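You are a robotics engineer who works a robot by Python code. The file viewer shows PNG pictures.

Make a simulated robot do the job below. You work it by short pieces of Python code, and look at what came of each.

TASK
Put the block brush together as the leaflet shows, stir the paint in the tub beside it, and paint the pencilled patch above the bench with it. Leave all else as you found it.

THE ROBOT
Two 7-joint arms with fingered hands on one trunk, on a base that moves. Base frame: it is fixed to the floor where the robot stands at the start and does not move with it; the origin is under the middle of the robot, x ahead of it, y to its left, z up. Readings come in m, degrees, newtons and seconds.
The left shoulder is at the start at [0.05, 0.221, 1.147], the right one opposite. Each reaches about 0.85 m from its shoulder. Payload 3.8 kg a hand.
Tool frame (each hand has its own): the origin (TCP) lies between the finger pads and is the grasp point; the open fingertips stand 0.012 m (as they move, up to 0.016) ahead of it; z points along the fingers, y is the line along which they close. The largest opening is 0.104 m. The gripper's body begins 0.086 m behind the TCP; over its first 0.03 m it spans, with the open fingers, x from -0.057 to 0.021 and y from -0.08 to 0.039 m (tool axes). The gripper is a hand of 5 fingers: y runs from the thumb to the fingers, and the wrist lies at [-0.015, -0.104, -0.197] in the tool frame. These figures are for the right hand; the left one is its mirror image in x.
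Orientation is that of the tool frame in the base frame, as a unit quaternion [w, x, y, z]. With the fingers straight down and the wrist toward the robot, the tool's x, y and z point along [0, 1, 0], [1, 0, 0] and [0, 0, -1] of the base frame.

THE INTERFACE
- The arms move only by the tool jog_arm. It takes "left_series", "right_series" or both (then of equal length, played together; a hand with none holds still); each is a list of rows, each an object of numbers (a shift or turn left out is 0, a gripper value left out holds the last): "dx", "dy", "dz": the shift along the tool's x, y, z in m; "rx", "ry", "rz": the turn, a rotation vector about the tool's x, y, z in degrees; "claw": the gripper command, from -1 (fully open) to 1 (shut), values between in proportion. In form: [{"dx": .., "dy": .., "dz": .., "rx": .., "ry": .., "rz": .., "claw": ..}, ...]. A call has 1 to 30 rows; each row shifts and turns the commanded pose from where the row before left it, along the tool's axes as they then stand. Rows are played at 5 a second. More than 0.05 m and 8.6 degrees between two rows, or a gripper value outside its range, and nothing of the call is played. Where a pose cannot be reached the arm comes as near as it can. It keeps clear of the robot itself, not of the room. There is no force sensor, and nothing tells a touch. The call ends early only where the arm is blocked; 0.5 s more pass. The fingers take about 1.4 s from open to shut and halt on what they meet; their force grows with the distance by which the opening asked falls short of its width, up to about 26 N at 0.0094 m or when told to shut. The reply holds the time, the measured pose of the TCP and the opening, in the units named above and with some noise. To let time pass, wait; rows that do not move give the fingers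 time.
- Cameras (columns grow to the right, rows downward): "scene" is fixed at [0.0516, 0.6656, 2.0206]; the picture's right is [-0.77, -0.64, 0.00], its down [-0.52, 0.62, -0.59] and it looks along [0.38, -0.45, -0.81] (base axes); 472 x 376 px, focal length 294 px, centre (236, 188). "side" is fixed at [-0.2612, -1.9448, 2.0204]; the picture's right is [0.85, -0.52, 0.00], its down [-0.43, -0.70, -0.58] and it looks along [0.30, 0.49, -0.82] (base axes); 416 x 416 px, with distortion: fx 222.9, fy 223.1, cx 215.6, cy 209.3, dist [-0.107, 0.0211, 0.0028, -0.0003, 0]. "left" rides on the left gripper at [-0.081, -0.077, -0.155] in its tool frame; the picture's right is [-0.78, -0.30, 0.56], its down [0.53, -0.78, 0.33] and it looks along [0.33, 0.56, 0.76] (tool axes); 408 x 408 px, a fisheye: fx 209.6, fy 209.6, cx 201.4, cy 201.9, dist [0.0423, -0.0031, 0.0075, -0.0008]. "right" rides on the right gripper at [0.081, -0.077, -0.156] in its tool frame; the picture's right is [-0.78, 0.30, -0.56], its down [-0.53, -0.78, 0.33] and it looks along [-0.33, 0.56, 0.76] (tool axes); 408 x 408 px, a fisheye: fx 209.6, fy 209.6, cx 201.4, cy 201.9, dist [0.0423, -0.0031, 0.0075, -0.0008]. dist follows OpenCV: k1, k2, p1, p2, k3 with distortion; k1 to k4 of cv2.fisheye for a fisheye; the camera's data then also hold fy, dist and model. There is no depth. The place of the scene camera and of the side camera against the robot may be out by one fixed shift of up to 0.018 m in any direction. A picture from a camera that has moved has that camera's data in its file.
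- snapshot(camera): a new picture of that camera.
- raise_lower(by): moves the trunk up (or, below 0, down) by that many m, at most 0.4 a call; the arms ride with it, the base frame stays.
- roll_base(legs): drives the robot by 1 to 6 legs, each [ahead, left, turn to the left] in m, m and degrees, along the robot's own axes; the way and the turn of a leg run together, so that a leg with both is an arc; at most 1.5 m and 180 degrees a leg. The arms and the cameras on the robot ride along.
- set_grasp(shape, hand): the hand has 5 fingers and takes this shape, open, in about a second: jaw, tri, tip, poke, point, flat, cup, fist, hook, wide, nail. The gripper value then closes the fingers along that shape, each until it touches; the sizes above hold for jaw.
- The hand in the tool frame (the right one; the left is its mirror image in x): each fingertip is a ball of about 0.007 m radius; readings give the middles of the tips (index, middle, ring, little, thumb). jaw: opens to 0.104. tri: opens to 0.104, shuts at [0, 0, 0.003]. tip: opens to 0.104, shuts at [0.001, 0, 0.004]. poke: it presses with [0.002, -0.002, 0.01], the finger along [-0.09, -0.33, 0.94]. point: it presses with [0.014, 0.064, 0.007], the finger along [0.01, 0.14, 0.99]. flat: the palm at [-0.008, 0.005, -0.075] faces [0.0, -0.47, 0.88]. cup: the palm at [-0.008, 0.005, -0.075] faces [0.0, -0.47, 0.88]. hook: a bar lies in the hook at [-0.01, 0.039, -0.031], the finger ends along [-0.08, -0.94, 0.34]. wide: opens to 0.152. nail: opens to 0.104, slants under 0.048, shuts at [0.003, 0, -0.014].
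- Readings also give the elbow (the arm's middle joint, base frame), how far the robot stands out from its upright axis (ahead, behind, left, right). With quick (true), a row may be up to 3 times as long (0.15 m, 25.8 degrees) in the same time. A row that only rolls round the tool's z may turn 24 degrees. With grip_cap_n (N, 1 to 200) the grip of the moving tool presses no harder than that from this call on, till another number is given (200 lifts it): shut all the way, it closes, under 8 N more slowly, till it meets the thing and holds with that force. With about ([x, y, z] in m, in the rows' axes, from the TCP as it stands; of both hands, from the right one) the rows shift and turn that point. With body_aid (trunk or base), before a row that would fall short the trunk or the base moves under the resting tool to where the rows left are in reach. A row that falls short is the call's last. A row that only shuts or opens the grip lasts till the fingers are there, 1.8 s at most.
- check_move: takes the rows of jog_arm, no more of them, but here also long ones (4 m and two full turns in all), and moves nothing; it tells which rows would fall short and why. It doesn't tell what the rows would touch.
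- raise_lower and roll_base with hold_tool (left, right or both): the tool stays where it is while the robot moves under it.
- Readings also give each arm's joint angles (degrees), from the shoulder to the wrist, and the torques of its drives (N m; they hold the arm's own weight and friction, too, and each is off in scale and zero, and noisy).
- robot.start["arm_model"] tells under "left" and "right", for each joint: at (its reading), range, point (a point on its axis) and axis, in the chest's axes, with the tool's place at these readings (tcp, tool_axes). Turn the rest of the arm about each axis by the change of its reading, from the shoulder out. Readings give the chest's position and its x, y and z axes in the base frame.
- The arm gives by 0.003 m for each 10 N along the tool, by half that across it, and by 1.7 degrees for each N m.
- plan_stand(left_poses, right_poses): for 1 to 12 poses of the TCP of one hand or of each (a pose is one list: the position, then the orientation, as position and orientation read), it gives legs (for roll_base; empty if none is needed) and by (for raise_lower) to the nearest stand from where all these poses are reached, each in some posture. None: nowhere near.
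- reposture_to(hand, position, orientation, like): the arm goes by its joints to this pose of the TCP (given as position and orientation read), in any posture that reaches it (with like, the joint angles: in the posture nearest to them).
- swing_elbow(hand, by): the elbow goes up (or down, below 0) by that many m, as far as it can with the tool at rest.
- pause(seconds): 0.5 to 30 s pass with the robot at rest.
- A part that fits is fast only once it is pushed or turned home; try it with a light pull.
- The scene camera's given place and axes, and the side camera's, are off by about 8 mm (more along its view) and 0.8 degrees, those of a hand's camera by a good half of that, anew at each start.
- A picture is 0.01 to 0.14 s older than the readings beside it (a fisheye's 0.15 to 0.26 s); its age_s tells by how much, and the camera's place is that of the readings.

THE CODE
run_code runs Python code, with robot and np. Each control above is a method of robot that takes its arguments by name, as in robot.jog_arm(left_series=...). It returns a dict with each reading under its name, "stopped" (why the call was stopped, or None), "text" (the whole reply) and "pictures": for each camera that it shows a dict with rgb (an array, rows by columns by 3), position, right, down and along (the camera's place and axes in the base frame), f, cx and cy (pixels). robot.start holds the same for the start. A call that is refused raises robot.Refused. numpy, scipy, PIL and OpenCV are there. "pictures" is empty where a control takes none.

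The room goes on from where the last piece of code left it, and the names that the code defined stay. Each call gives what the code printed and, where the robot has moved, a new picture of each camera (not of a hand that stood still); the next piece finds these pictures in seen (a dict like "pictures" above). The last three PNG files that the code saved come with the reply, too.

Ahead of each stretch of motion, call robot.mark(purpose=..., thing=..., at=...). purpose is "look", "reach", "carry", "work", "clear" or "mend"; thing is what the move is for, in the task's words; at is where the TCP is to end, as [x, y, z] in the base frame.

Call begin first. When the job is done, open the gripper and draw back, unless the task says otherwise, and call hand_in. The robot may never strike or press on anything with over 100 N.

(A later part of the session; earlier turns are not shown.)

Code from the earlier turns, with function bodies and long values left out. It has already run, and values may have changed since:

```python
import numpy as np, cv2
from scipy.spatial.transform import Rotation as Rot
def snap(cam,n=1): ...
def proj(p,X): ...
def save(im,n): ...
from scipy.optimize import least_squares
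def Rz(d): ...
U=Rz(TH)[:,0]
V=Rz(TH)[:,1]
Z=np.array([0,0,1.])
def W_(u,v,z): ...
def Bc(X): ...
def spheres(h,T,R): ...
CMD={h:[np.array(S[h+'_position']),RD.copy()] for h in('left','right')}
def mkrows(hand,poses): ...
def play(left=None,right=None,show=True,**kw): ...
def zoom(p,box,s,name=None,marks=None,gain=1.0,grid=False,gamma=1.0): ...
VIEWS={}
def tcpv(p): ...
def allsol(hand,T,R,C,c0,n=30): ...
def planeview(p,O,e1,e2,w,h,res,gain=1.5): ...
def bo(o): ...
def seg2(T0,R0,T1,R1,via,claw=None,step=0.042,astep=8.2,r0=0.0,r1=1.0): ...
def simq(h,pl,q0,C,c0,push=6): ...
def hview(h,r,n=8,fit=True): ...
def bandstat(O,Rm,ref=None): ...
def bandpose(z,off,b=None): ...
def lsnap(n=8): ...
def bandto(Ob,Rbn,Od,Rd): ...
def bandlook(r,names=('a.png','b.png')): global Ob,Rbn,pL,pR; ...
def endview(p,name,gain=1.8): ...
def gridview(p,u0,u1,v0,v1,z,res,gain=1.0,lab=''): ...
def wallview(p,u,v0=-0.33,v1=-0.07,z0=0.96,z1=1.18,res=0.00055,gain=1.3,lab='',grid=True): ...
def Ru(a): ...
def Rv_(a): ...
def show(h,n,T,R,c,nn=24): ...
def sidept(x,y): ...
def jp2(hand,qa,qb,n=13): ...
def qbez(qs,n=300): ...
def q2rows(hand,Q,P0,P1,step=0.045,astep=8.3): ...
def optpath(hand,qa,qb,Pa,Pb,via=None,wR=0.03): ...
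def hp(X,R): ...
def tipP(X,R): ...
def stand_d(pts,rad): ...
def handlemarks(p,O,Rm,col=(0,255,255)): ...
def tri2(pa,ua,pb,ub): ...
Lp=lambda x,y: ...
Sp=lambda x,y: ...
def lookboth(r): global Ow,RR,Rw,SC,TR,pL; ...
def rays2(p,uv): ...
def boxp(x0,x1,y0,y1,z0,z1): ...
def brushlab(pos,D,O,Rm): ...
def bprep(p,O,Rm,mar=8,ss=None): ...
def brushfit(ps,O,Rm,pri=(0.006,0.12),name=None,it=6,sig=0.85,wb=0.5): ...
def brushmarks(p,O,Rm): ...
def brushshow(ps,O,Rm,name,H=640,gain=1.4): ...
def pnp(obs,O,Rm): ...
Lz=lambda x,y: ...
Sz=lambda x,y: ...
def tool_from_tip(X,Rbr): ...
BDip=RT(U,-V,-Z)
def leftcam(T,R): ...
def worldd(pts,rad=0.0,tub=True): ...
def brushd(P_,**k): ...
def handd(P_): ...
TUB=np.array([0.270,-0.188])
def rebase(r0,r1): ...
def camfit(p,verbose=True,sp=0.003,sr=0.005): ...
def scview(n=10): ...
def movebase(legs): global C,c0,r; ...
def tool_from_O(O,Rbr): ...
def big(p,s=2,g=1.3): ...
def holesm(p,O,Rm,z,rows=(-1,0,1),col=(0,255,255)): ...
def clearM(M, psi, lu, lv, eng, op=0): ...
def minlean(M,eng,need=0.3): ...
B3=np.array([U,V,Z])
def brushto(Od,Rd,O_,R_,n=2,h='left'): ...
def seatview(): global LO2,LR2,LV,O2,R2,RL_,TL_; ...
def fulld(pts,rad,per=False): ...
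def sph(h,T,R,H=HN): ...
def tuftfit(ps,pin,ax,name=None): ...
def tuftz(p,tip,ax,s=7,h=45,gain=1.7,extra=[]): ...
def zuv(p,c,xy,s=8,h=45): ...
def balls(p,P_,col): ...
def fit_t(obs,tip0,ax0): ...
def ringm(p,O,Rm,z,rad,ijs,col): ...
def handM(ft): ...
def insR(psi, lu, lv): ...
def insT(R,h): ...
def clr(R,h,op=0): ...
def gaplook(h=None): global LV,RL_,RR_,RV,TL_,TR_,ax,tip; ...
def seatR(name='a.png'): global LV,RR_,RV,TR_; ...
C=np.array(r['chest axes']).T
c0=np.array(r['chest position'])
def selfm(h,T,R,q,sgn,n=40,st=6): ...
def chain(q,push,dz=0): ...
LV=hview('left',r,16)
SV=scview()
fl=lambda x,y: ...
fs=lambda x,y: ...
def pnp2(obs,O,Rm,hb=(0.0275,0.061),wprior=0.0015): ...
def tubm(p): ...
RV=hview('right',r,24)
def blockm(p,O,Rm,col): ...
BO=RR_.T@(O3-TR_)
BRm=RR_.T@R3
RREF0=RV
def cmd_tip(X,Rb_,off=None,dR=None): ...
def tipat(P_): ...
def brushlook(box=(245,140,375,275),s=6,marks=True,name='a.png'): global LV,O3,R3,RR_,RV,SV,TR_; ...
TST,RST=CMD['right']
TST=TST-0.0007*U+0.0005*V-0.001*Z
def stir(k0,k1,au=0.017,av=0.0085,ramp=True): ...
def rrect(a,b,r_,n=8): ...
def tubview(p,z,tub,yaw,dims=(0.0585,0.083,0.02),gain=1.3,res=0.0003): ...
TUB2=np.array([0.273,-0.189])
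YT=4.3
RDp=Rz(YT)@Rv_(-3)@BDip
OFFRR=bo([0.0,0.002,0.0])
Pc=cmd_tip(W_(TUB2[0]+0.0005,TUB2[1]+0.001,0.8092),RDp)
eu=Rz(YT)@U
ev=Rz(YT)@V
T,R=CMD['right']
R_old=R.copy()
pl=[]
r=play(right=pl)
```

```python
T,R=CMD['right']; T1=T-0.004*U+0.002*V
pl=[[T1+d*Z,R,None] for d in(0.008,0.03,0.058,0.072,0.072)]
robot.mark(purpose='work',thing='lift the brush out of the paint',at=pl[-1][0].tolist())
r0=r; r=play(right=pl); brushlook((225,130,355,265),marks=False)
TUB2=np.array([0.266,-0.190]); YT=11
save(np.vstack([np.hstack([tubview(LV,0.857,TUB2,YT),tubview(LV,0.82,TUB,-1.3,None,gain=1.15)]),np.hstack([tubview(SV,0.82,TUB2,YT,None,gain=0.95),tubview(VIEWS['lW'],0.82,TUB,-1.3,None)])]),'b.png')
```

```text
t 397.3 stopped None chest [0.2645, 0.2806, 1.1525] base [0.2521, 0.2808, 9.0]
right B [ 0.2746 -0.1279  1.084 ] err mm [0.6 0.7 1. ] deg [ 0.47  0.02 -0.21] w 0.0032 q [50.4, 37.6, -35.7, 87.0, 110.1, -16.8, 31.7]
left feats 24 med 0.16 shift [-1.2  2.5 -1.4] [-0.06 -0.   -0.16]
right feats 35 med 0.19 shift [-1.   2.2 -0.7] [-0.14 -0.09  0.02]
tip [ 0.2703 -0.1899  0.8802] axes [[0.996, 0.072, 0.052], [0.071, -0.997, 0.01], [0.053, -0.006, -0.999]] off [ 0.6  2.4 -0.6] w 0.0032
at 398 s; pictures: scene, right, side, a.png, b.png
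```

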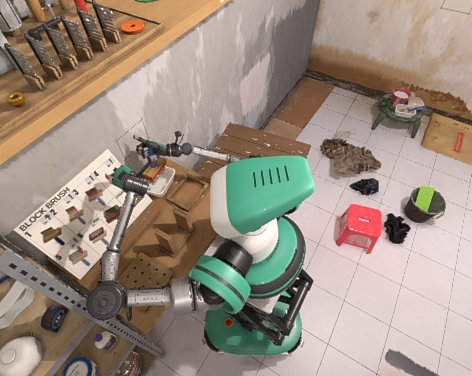

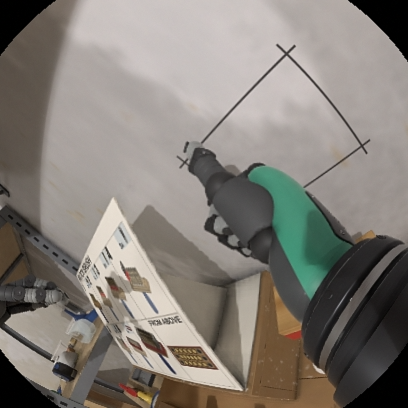

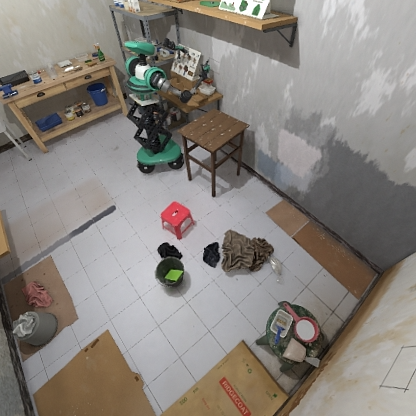

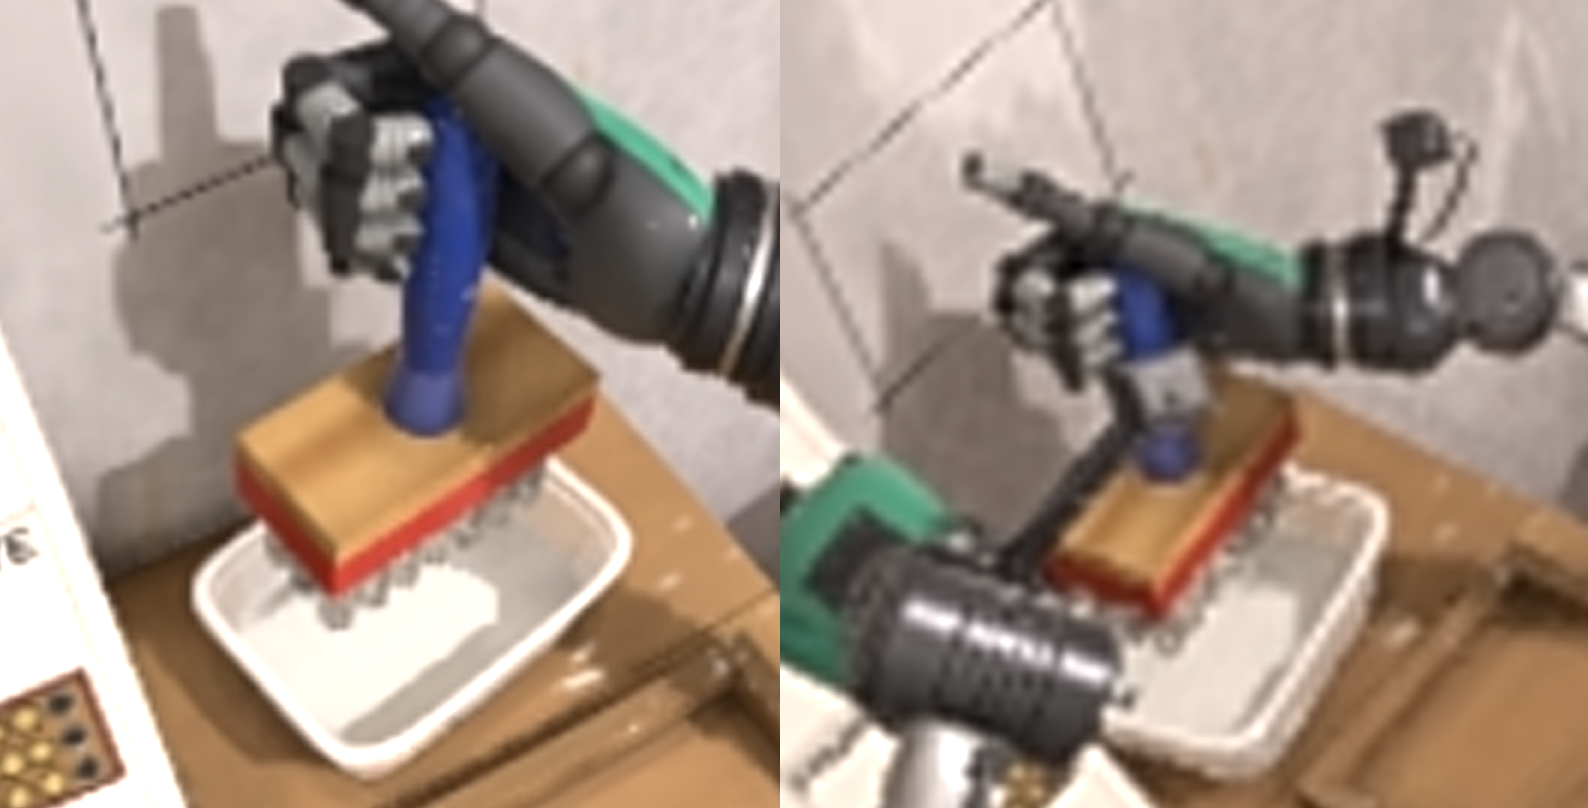

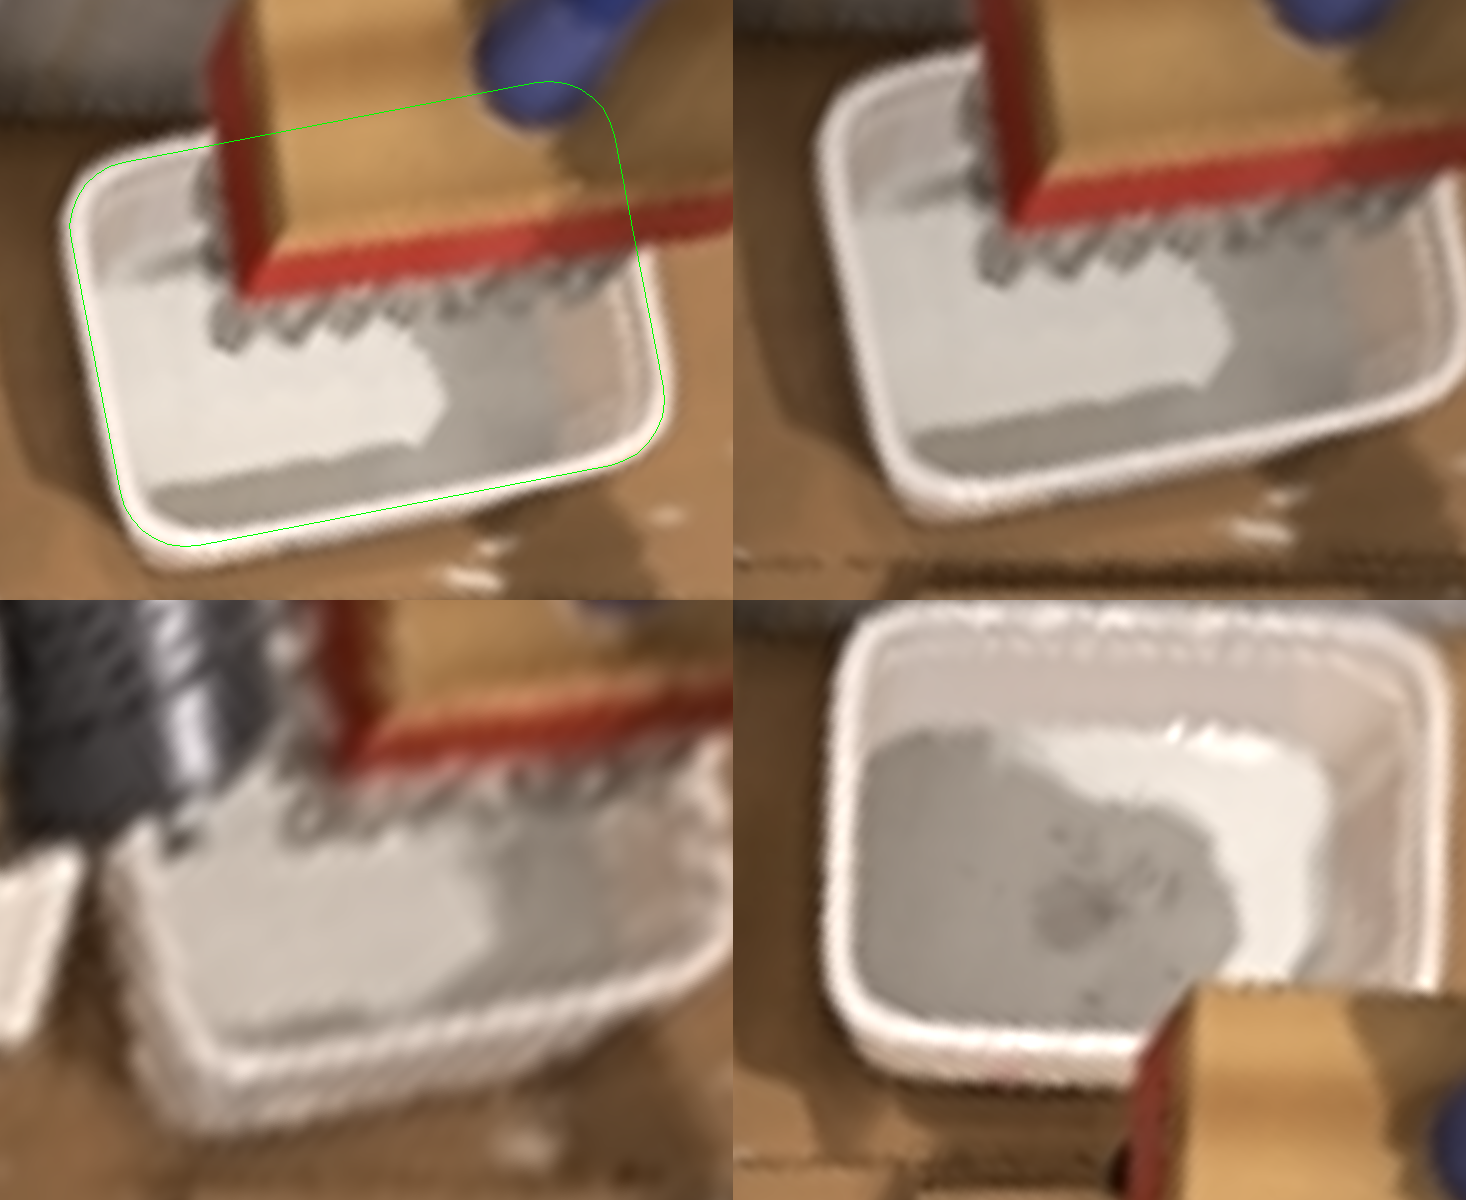

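```python
LV=hview('left',r,30)
im=planeview(LV,W_(0.33,-0.11,0.82),-V,-U,0.16,0.125,0.0003,1.0).astype(float).mean(2); m=np.median(im[200:280,100:300])
a=np.clip((im-m)*12+128,0,255).astype(np.uint8)
VIEWS['wallL0']=VIEWS['lW']; VIEWS['wallR0']=RREF0
def patchm(im,v0=-0.33,v1=-0.07,z1=1.18,res=0.00055,col=(0,200,0)):
    im=im.copy(); cv2.rectangle(im,(int(round((v1+0.125)/res)),int(round((z1-1.129)/res))),(int(round((v1+0.285)/res)),int(round((z1-1.009)/res))),col,1); return im
save(a,'a.png'); save(np.hstack([patchm(wallview(p,0.364,grid=False)) for p in(VIEWS['lW'],RV,RREF0)]),'b.png')
RBP=Rv_(-80)@BDip
T,R=CMD['right']; X0=T+OFFRR+R@(BO+BRm[:,2]*0.0595); Rb0=R@BRm
def tippath(X0,Rb0,X1,Rb1,via,r0=0,r1=1,step=0.04,astep=7.8):
    return [cmd_tip(P_[0],P_[1]) for P_ in seg2(X0,Rb0,X1,Rb1,via,step=step,astep=astep,r0=r0,r1=r1)]
pl=tippath(X0,Rb0,W_(0.353,-0.182,1.036),RBP,[W_(0.28,-0.188,0.93),W_(0.33,-0.184,1.0)])
cL,rL=spheres('left',*CMD['left'])
for P_,(q,e,m) in zip(pl,simq('right',pl,r['right_joint angles'],C,c0,push=0.5)):
    cR,rR=spheres('right',P_[0],P_[1]); print(np.round(tipat(P_),3),np.round(q),round(m),brushd(P_),handd(P_),round((np.linalg.norm(cR[:,None]-cL[None],axis=2)-rR[:,None]-rL[None]).min(),3))
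ex=[cmd_tip(W_(0.367,v,z),RBP) for v,z in[(-0.182,1.036),(-0.182,1.08),(-0.182,1.125),(-0.21,1.09),(-0.245,1.06),(-0.245,1.015),(-0.245,1.06),(-0.245,1.1),(-0.245,1.125),(-0.21,1.1),(-0.17,1.08),(-0.165,1.04),(-0.165,1.012)]]
print(robot.check_move(right_series=mkrows('right',pl+ex))['text'][:400])
```

```text
left feats 24 med 0.15 shift [-1.2  2.4 -1.4] [-0.06 -0.   -0.15]
[ 0.275 -0.19   0.898] [ 43.  34. -27.  91. 113. -18.  18.] 51 (0.039, 'tub') (0.069, 'wall') 0.112
[ 0.281 -0.189  0.915] [ 37.  28. -19.  94. 116. -21.   5.] 48 (0.054, 'tub') (0.086, 'leaf') 0.11
[ 0.289 -0.188  0.931] [ 32.  22. -12.  96. 118. -27.  -8.] 45 (0.053, 'wall') (0.087, 'leaf') 0.111
[ 0.297 -0.187  0.946] [ 30.  15.  -6.  96. 121. -33. -20.] 38 (0.048, 'wall') (0.09, 'leaf') 0.114
[ 0.306 -0.186  0.962] [ 28.   9.  -2.  95. 124. -40. -31.] 32 (0.043, 'wall') (0.093, 'leaf') 0.113
[ 0.315 -0.185  0.977] [ 28.   5.   1.  92. 127. -48. -41.] 28 (0.037, 'wall') (0.095, 'leaf') 0.109
[ 0.324 -0.185  0.992] [ 29.   1.   4.  89. 130. -56. -50.] 24 (0.031, 'wall') (0.097, 'leaf') 0.108
[ 0.334 -0.184  1.006] [ 31.  -1.   6.  83. 132. -64. -59.] 22 (0.026, 'wall') (0.087, 'tub') 0.106
[ 0.343 -0.183  1.021] [ 34.  -3.   7.  76. 134. -73. -67.] 20 (0.02, 'wall') (0.065, 'tub') 0.104
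[ 0.353 -0.182  1.036] [ 39.  -3.   8.  67. 136. -82. -75.] 20 (0.011, 'wall') (0.041, 'tub') 0.103
every row is in reach
right fingertips at the last pose, as now bent (base frame): [[0.827, 0.25, 1.048], [0.844, 0.255, 1.046], [0.859, 0.259, 1.042], [0.876, 0.262, 1.042], [0.792, 0.243, 1.106]]
at 398 s; pictures: scene, side, a.png, b.png
```

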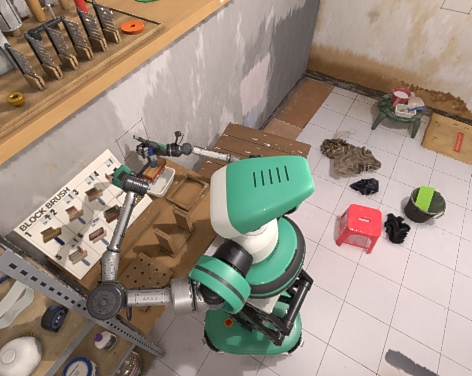

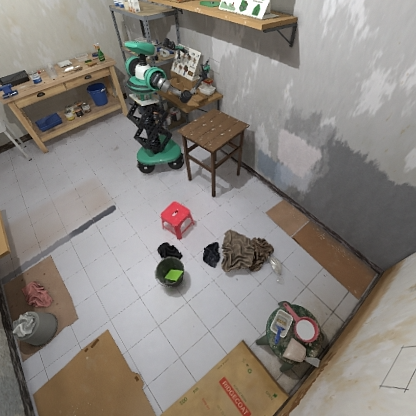

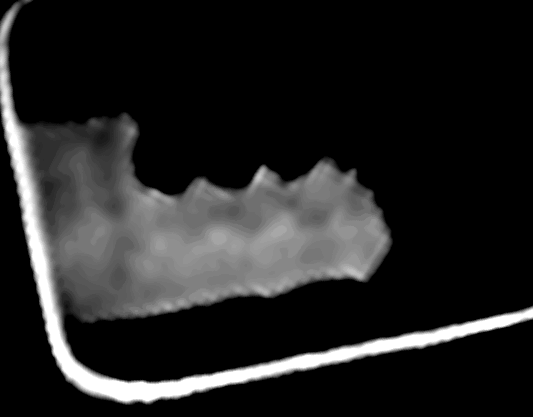

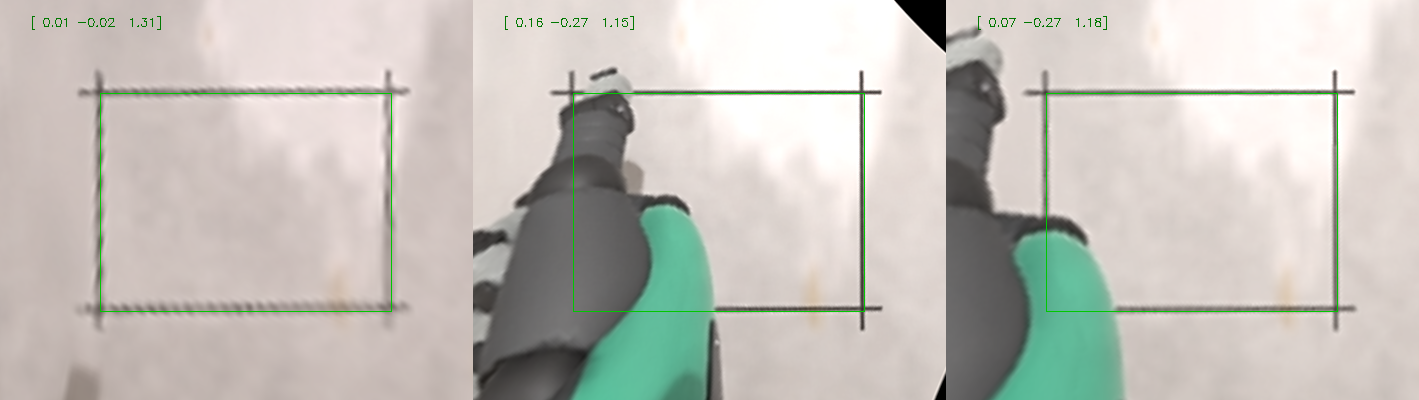

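```python
for P_ in [cmd_tip(W_(0.367,v,1.012),RBP) for v in(-0.165,-0.245)]:
    cR,rR=spheres('right',P_[0],P_[1]); print(handd(P_),np.round(Bc(cR[0]),3))
pl+=[[pl[-1][0],pl[-1][1],None]]
robot.mark(purpose='carry',thing='loaded brush to the pencilled patch',at=pl[-1][0].tolist())
r=play(right=pl); print(Bc(np.array(r['right_elbow'])))
brushlook((225,85,365,225),5.75)
save(np.hstack([big(LV),big(RV)]),'b.png')
```

```text
(0.014, 'tub') [ 0.17  -0.262  0.91 ]
(0.042, 'frame') [ 0.17  -0.342  0.91 ]
t 400.4 stopped None chest [0.2639, 0.2807, 1.1525] base [0.2521, 0.2808, 9.0]
right B [ 0.1603 -0.1192  1.0902] err mm [2.  0.3 0.2] deg [ 0.31 -0.19 -0.24] w 0.0021 q [39.0, -1.1, 5.4, 68.0, 138.8, -80.4, -76.5]
[-0.1707 -0.254   0.9117]
left feats 24 med 0.1 shift [-1.3  1.9 -1.8] [ 0.   -0.02 -0.12]
right feats 15 med 0.11 shift [ 0.8  2.7 -1.3] [-0.11 -0.03 -0.05]
tip [ 0.3553 -0.1812  1.0338] axes [[0.173, -0.004, 0.985], [-0.003, -1.0, -0.004], [0.985, -0.003, -0.173]] off [ 2.6  3.5 -2.1] w 0.0021
at 401 s; pictures: scene, right, side, a.png, b.png
```

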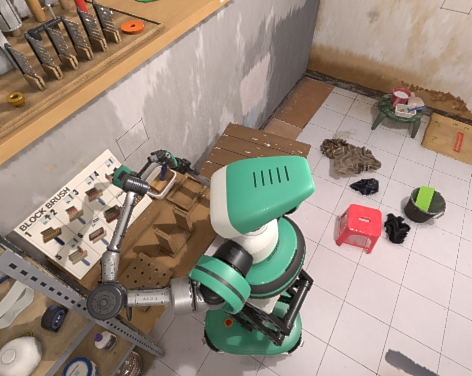

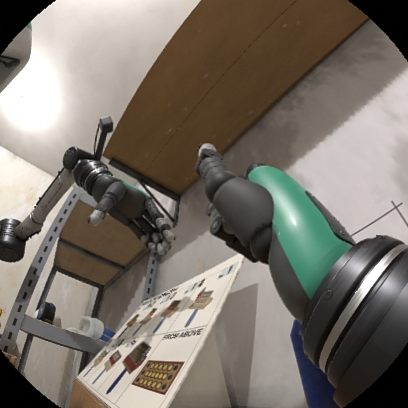

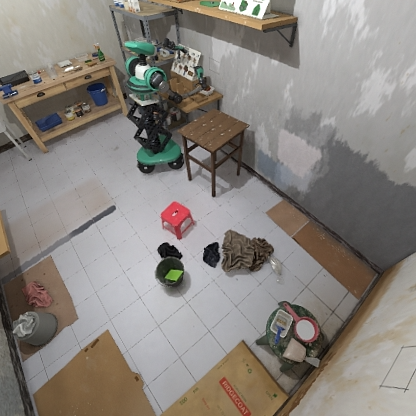

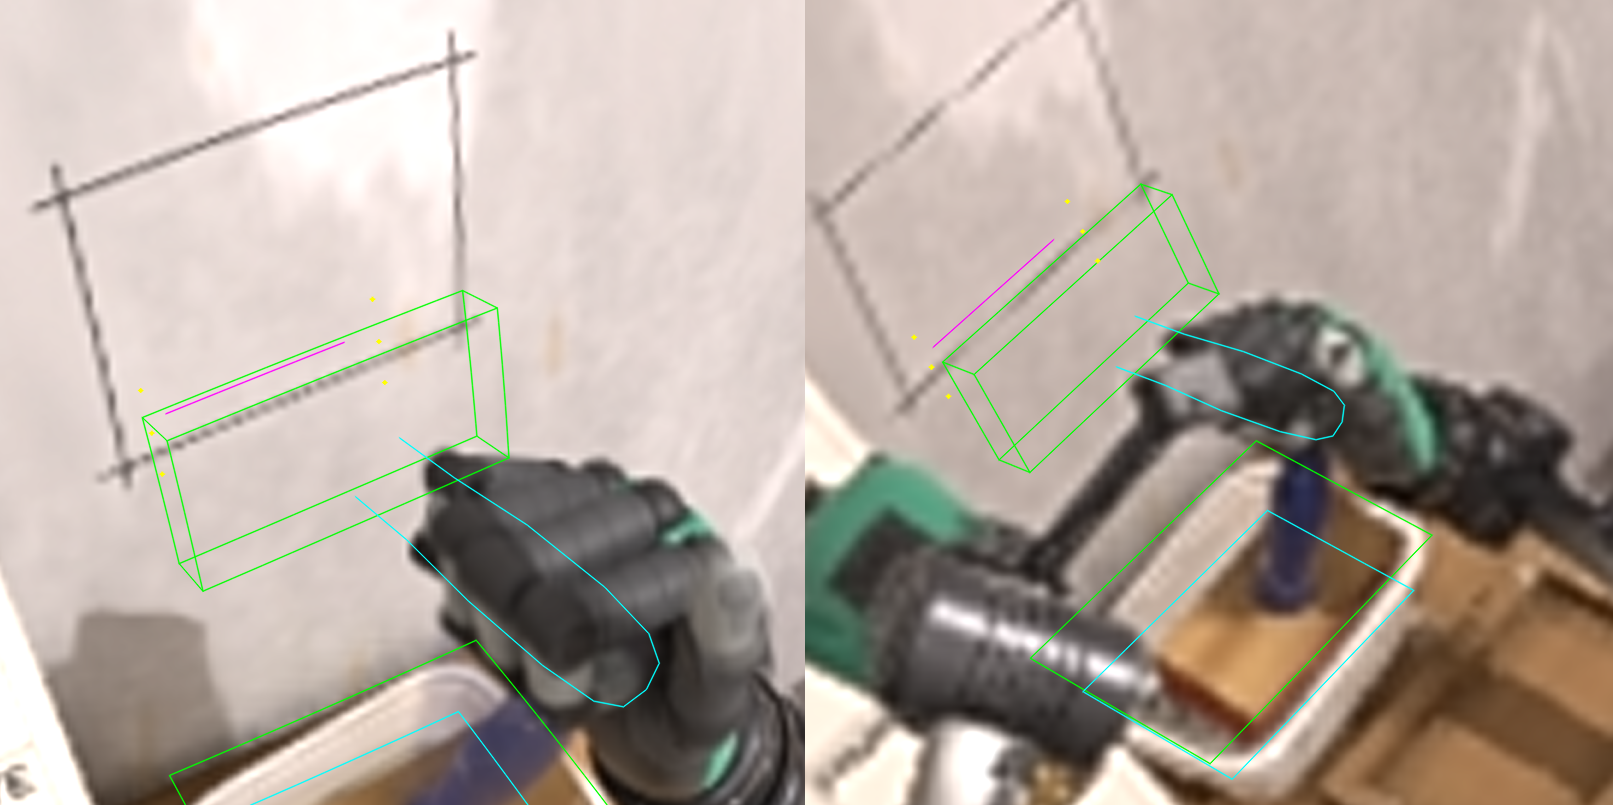

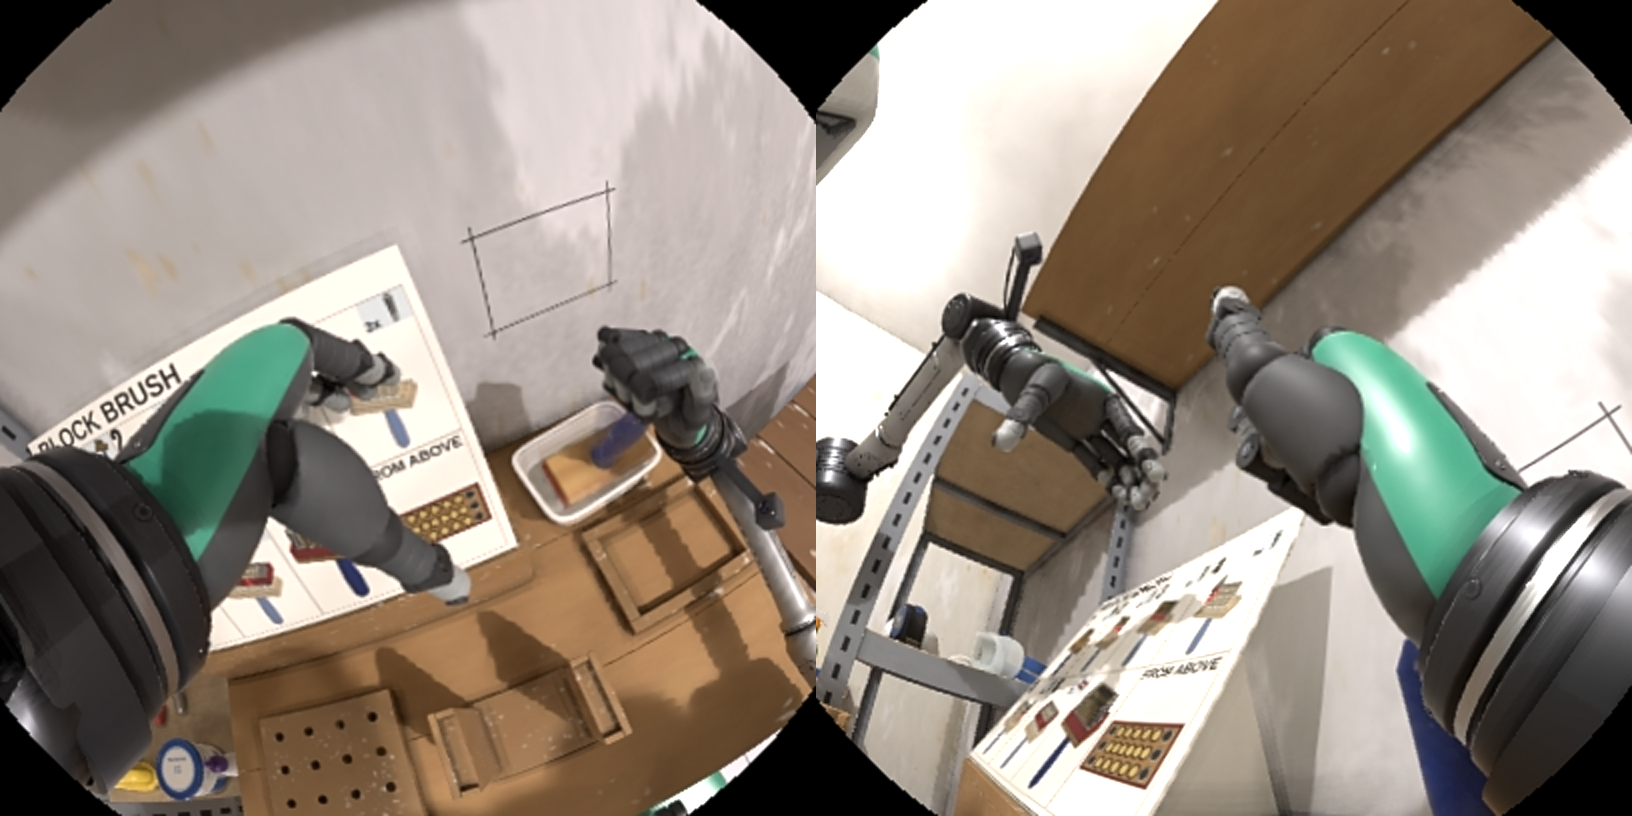

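```python
LV=hview('left',r,24); SV=scview(20); RV=hview('right',r,16); SDV=snap('side',20)
print(np.round(np.array(r['right_fingertips'])*1000,1))
a=zoom(LV,(245,155,385,285),6.5,None,gain=1.5); b=zoom(SV,(135,140,195,205),13,None,gain=1.15)
save(np.hstack([a[:840],b[:840]]),'a.png')
a=zoom(RV,(260,290,360,408),7,None,gain=1.6); b=zoom(SDV,(175,55,235,115),13.7,None,gain=1.4)
save(np.hstack([a[:820],b[:820]]),'b.png')
```

```text
left feats 25 med 0.12 shift [-1.2  2.4 -1.6] [-0.04 -0.02 -0.16]
right feats 15 med 0.12 shift [ 0.8  2.7 -1.3] [-0.11 -0.03 -0.05]
[[  6.6  -3.7 -60.9]
 [ -9.5  -2.9 -60. ]
 [-27.5  -7.1 -58.8]
 [-43.5  -4.2 -54.3]
 [ 47.4  50.5 -42.3]]
at 401 s; pictures: a.png, b.png
```

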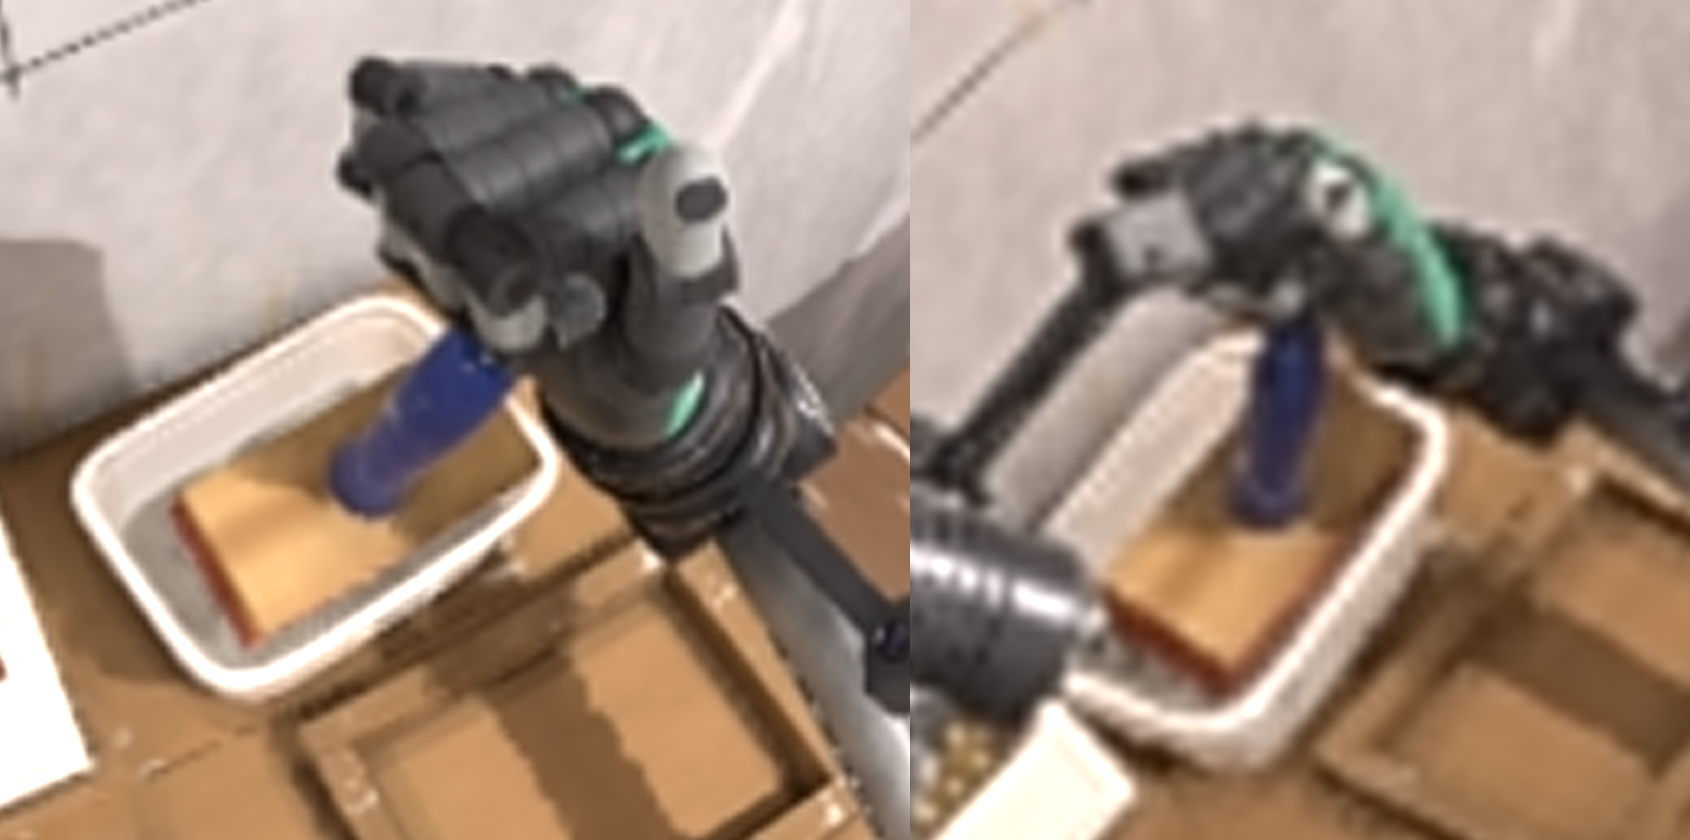

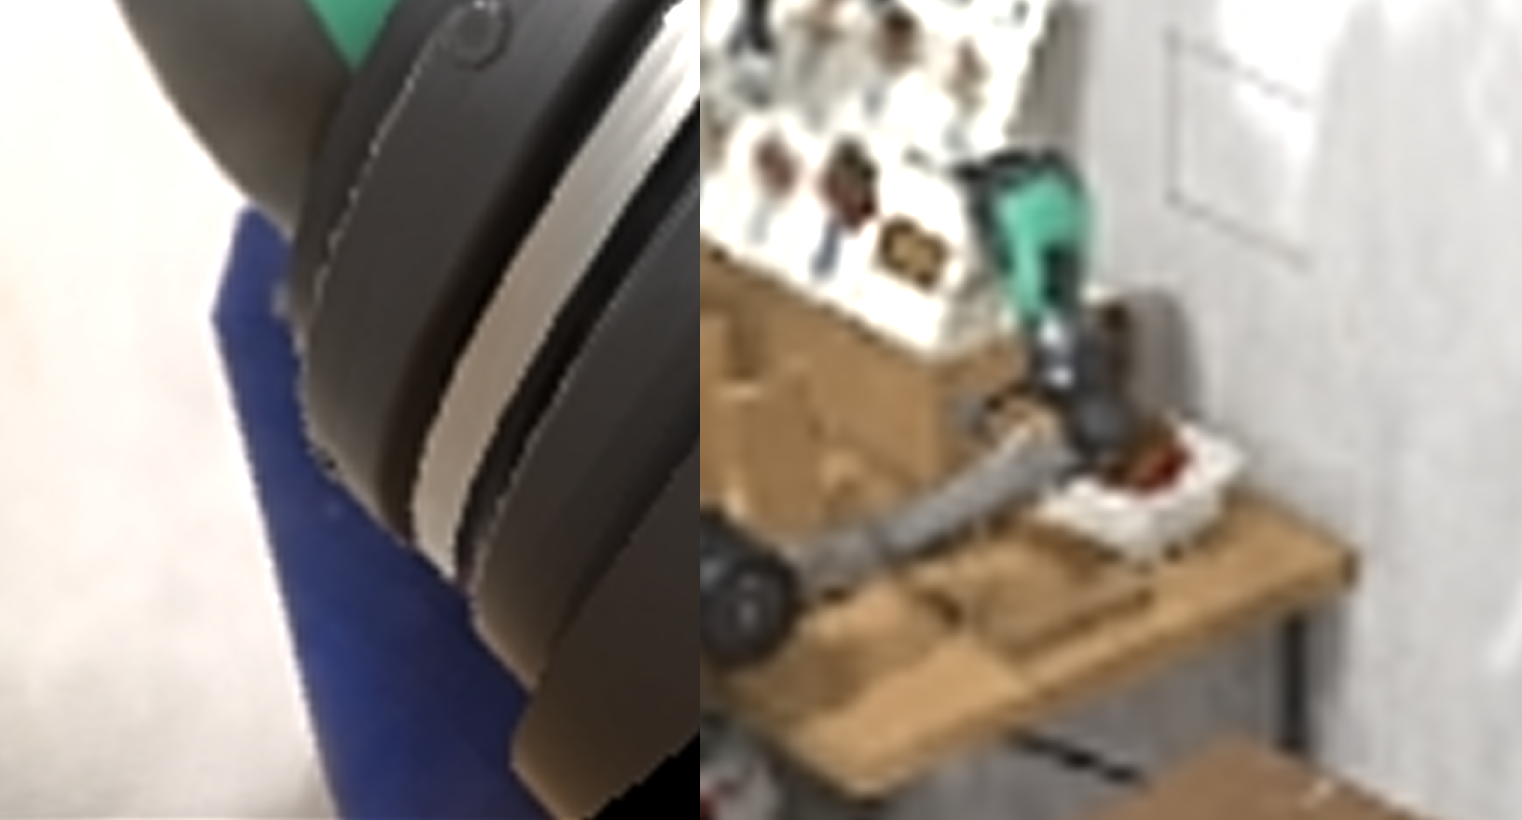

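```python
fl=lambda x,y: np.array([245,155])+(np.array([x,y])+0.5)/6.5-0.5
fs=lambda x,y: np.array([135,140])+(np.array([x,y])+0.5)/13-0.5
fr=lambda x,y: np.array([260,290])+(np.array([x,y])+0.5)/7-0.5
Ri=Rz(9)@Rv_(-22)@BDip; Oi=W_(0.25,-0.19,0.858)
obs=[(LV,('c',1,-1),fl(178,487),1),(LV,('c',-1,-1),fl(260,641),1),(LV,(0,0,-0.026),fl(366,476),0.7),(LV,(0,0,-0.09),fl(462,372),0.3),(SV,('c',-1,-1),fs(324,670),0.7),(SV,(0,0,-0.026),fs(356,497),0.5),(SV,(0,0,-0.09),fs(380,365),0.3),(SV,('c',1,-1),fs(190,592),0.4)]
O5,R5=pnp2(obs,Oi,Ri,hb=(0.029,0.063),wprior=0.0003); print(Bc(O5),np.round(B3@R5,3))
O6,R6=brushfit([LV,SV],O5,R5,pri=(0.004,0.05)); print(Bc(O6),np.round(B3@R6,3))
TR_,RR_=tcpv(RV)
for O_,R_ in((O5,R5),(O6,R6)): print('tail',Bc(O_-R_[:,2]*0.145),'in right',np.round(RR_.T@(O_-R_[:,2]*0.145-TR_)*1000),'tip',Bc(O_+R_[:,2]*0.0595))
ims=[]
for O_,R_ in((O5,R5),(O6,R6)):
    ims.append(np.hstack([zoom(LV,(245,155,385,285),4.5,None,gain=1.5,marks=brushmarks(LV,O_,R_))[:580],zoom(SV,(135,140,195,205),9,None,gain=1.15,marks=brushmarks(SV,O_,R_))[:580],zoom(RV,(260,290,360,408),4.95,None,gain=1.6,marks=handlemarks(RV,O_-0.002*R_[:,2],R_))[:580]]))
save(np.vstack(ims),'a.png')
```

```text
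res [-0.2  0.3  0.6 -0.8 -0.1  0.4 -1.   1.5 -0.2 -0.8 -0.2  0.1 -0.   0.8 -0.2 -0.7] half [29.1 63.1]
[ 0.234  -0.1786  0.8715] [[ 0.942  0.129  0.31 ]
 [ 0.076 -0.981  0.177]
 [ 0.327 -0.143 -0.934]]
brushfit it 5 moved [ 4.7 -7.2  3.1] [-7.8 -5.2 -2.2] sd [0.6 0.5 0.9] [0.7 0.4 0.7]
[ 0.2375 -0.1864  0.8746] [[ 0.921  0.096  0.377]
 [ 0.093 -0.995  0.025]
 [ 0.378  0.012 -0.926]]
tail [ 0.189  -0.2043  1.007 ] in right [ -37.  -49. -107.] tip [ 0.2524 -0.1681  0.816 ]
tail [ 0.1829 -0.1901  1.0088] in right [-31. -52. -93.] tip [ 0.26   -0.1849  0.8195]
at 401 s; pictures: a.png
```

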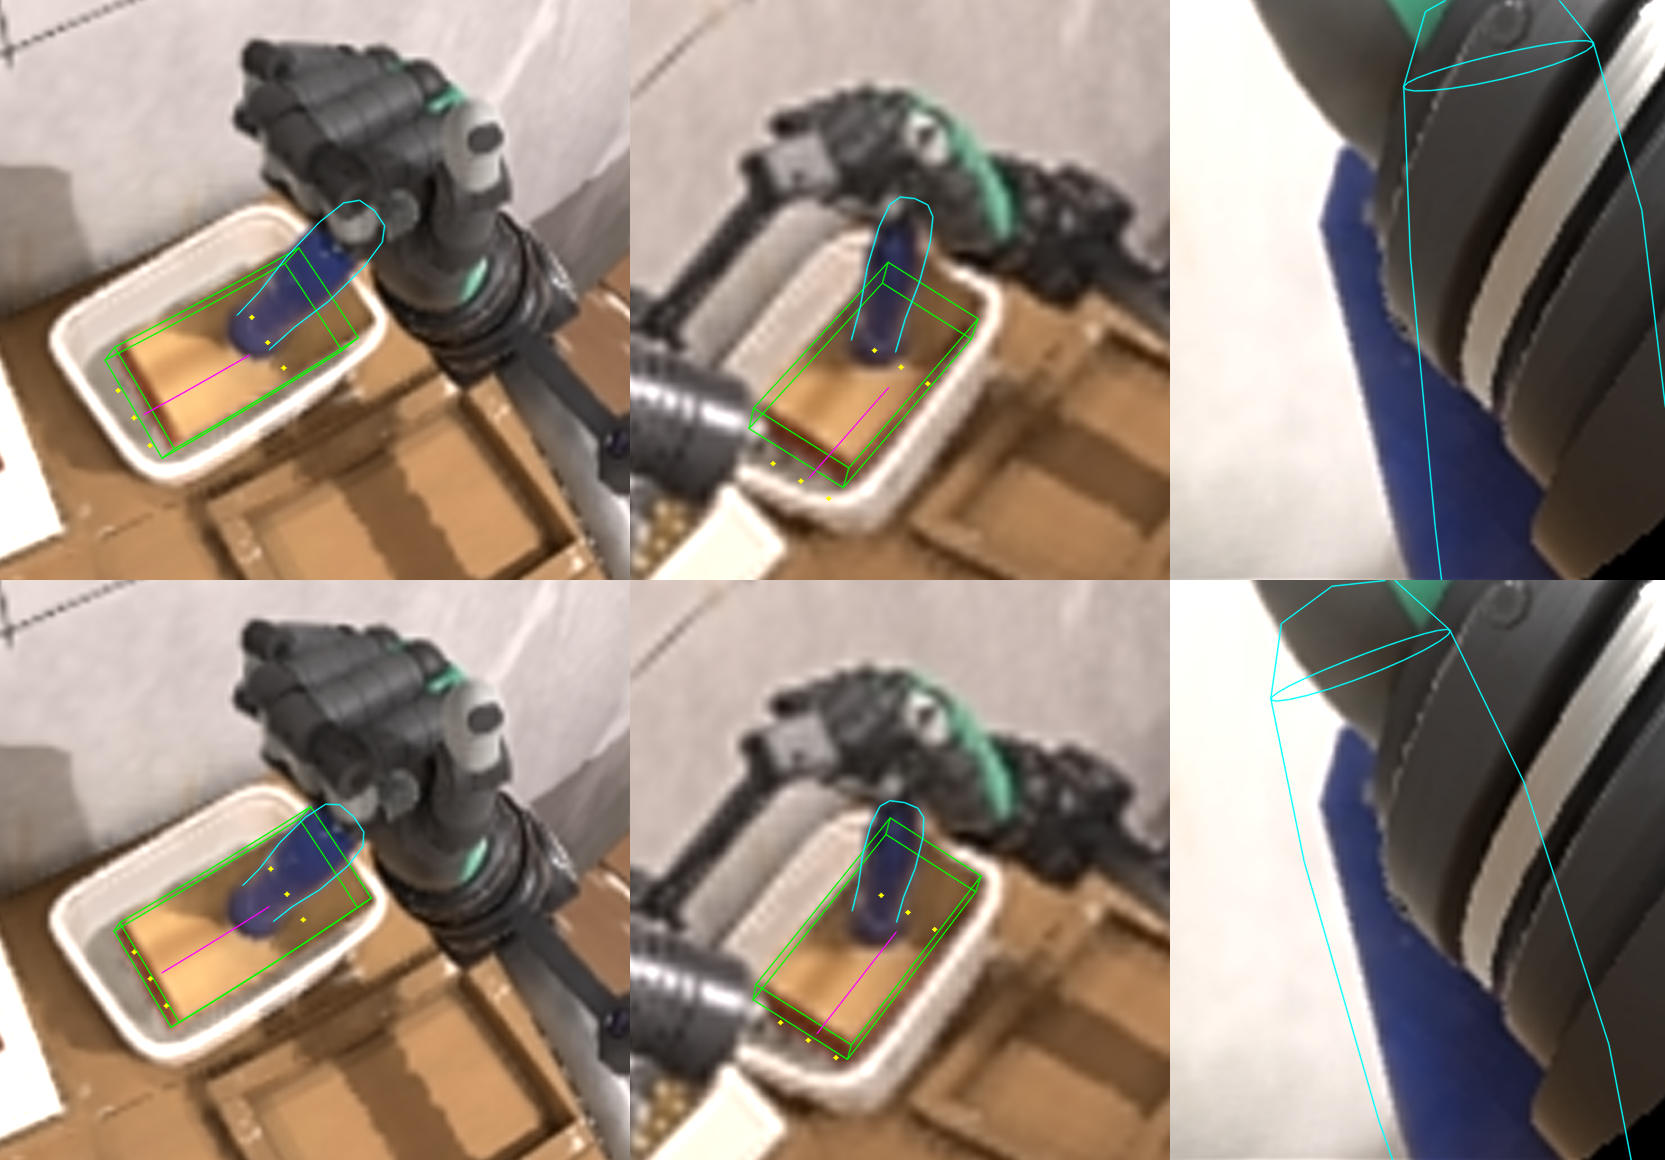

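```python
def edgept(p,O,Rm,z,rad,sg):
    X=O+Rm[:,2]*z; e=np.cross(X-p['position'],Rm[:,2]); e/=np.linalg.norm(e); return proj(p,X+sg*rad*e)
def posefit(obs,edges,O,Rm,extra=None):
    def f(x):
        R_=Rot.from_rotvec(x[3:6]).as_matrix()@Rm; O_=O+x[:3]; out=[]
        for p,X,uv,w in obs:
            X=np.array([X[1]*0.0292,X[2]*0.0632,-0.024]) if isinstance(X[0],str) else np.array(X); out.append((proj(p,O_+R_@X)-uv)*w)
        for p,z,rad,sg,uv,w in edges: out.append((edgept(p,O_,R_,z,rad,sg)-uv)*w)
        return np.concatenate(out+[x[:3]/0.02,x[3:6]/0.3])
    s=least_squares(f,np.zeros(6),x_scale=[1e-3]*3+[0.02]*3); print('res',np.round(s.fun[:-6],1)); return O+s.x[:3],Rot.from_rotvec(s.x[3:6]).as_matrix()@Rm
sg=1 if edgept(RV,O6,R6,-0.147,0.011,1)[0]<edgept(RV,O6,R6,-0.147,0.011,-1)[0] else -1
O7,R7=posefit([o for o in obs if o[3]>0.35],[(RV,-0.147,0.011,sg,fr(213,318),0.5),(RV,-0.155,0.007,sg,fr(246,205),0.4)],O6,R6)
print(Bc(O7),np.round(B3@R7,3),'tail',Bc(O7-R7[:,2]*0.147),np.round(RR_.T@(O7-R7[:,2]*0.147-TR_)*1000),'tip',Bc(O7+R7[:,2]*0.0595))
save(np.hstack([zoom(LV,(245,155,385,285),4.5,None,gain=1.5,marks=brushmarks(LV,O7,R7))[:580],zoom(SV,(135,140,195,205),9,None,gain=1.15,marks=brushmarks(SV,O7,R7))[:580],zoom(RV,(260,290,360,408),4.95,None,gain=1.6,marks=handlemarks(RV,O7-0.002*R7[:,2],R7))[:580]]),'a.png')
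BR4=np.array([[0,-1,0],[1,0,0],[0,0,1.]]); print(np.linalg.det(BR4))   # brush x = tool y, brush z = tool z
RG4=R7@BR4.T; print(np.round(B3@RG4,2))
Tpg=O7-R7[:,2]*(0.157+0.03)
for s_ in allsol('right',Tpg,RG4,C,c0): print(np.round(s_[0]),round(s_[1]),np.round(Bc(s_[2]),2))
```

```text
res [ 0.2  0.5 -0.1 -0.4 -0.1  0.2 -0.2 -0.1 -0.2  0.2 -0.1 -0.6  0.2  0.1 -0.3 -0.1]
[ 0.2422 -0.1833  0.866 ] [[ 0.877  0.119  0.465]
 [ 0.074 -0.991  0.113]
 [ 0.474 -0.064 -0.878]] tail [ 0.1738 -0.1999  0.9951] [ -24.  -63. -106.] tip [ 0.2699 -0.1766  0.8138]
1.0
[[-0.12  0.88  0.47]
 [ 0.99  0.07  0.11]
 [ 0.06  0.47 -0.88]]
[-33. 123.  36. 129.  27. -45. 102.] 15 [-0.21 -0.49  1.27]
[ 119.   67. -113.  129.   30.  -52.   84.] 15 [-0.21 -0.52  1.19]
[ 28.  11.  -6. 129.  11. -82.  11.] 15 [-0.22 -0.31  0.89]
[ 34.  38. -18. 129.  22. -75.  35.] 15 [-0.22 -0.43  0.95]
[ 78.  67. -69. 129.  30. -59.  69.] 15 [-0.21 -0.52  1.12]
[  95.   69.  -88.  129. -150.   56. -105.] 14 [-0.21 -0.52  1.15]
[ -36.  121.   40.  129. -152.   46.  -81.] 12 [-0.21 -0.5   1.26]
at 401 s; pictures: a.png
```

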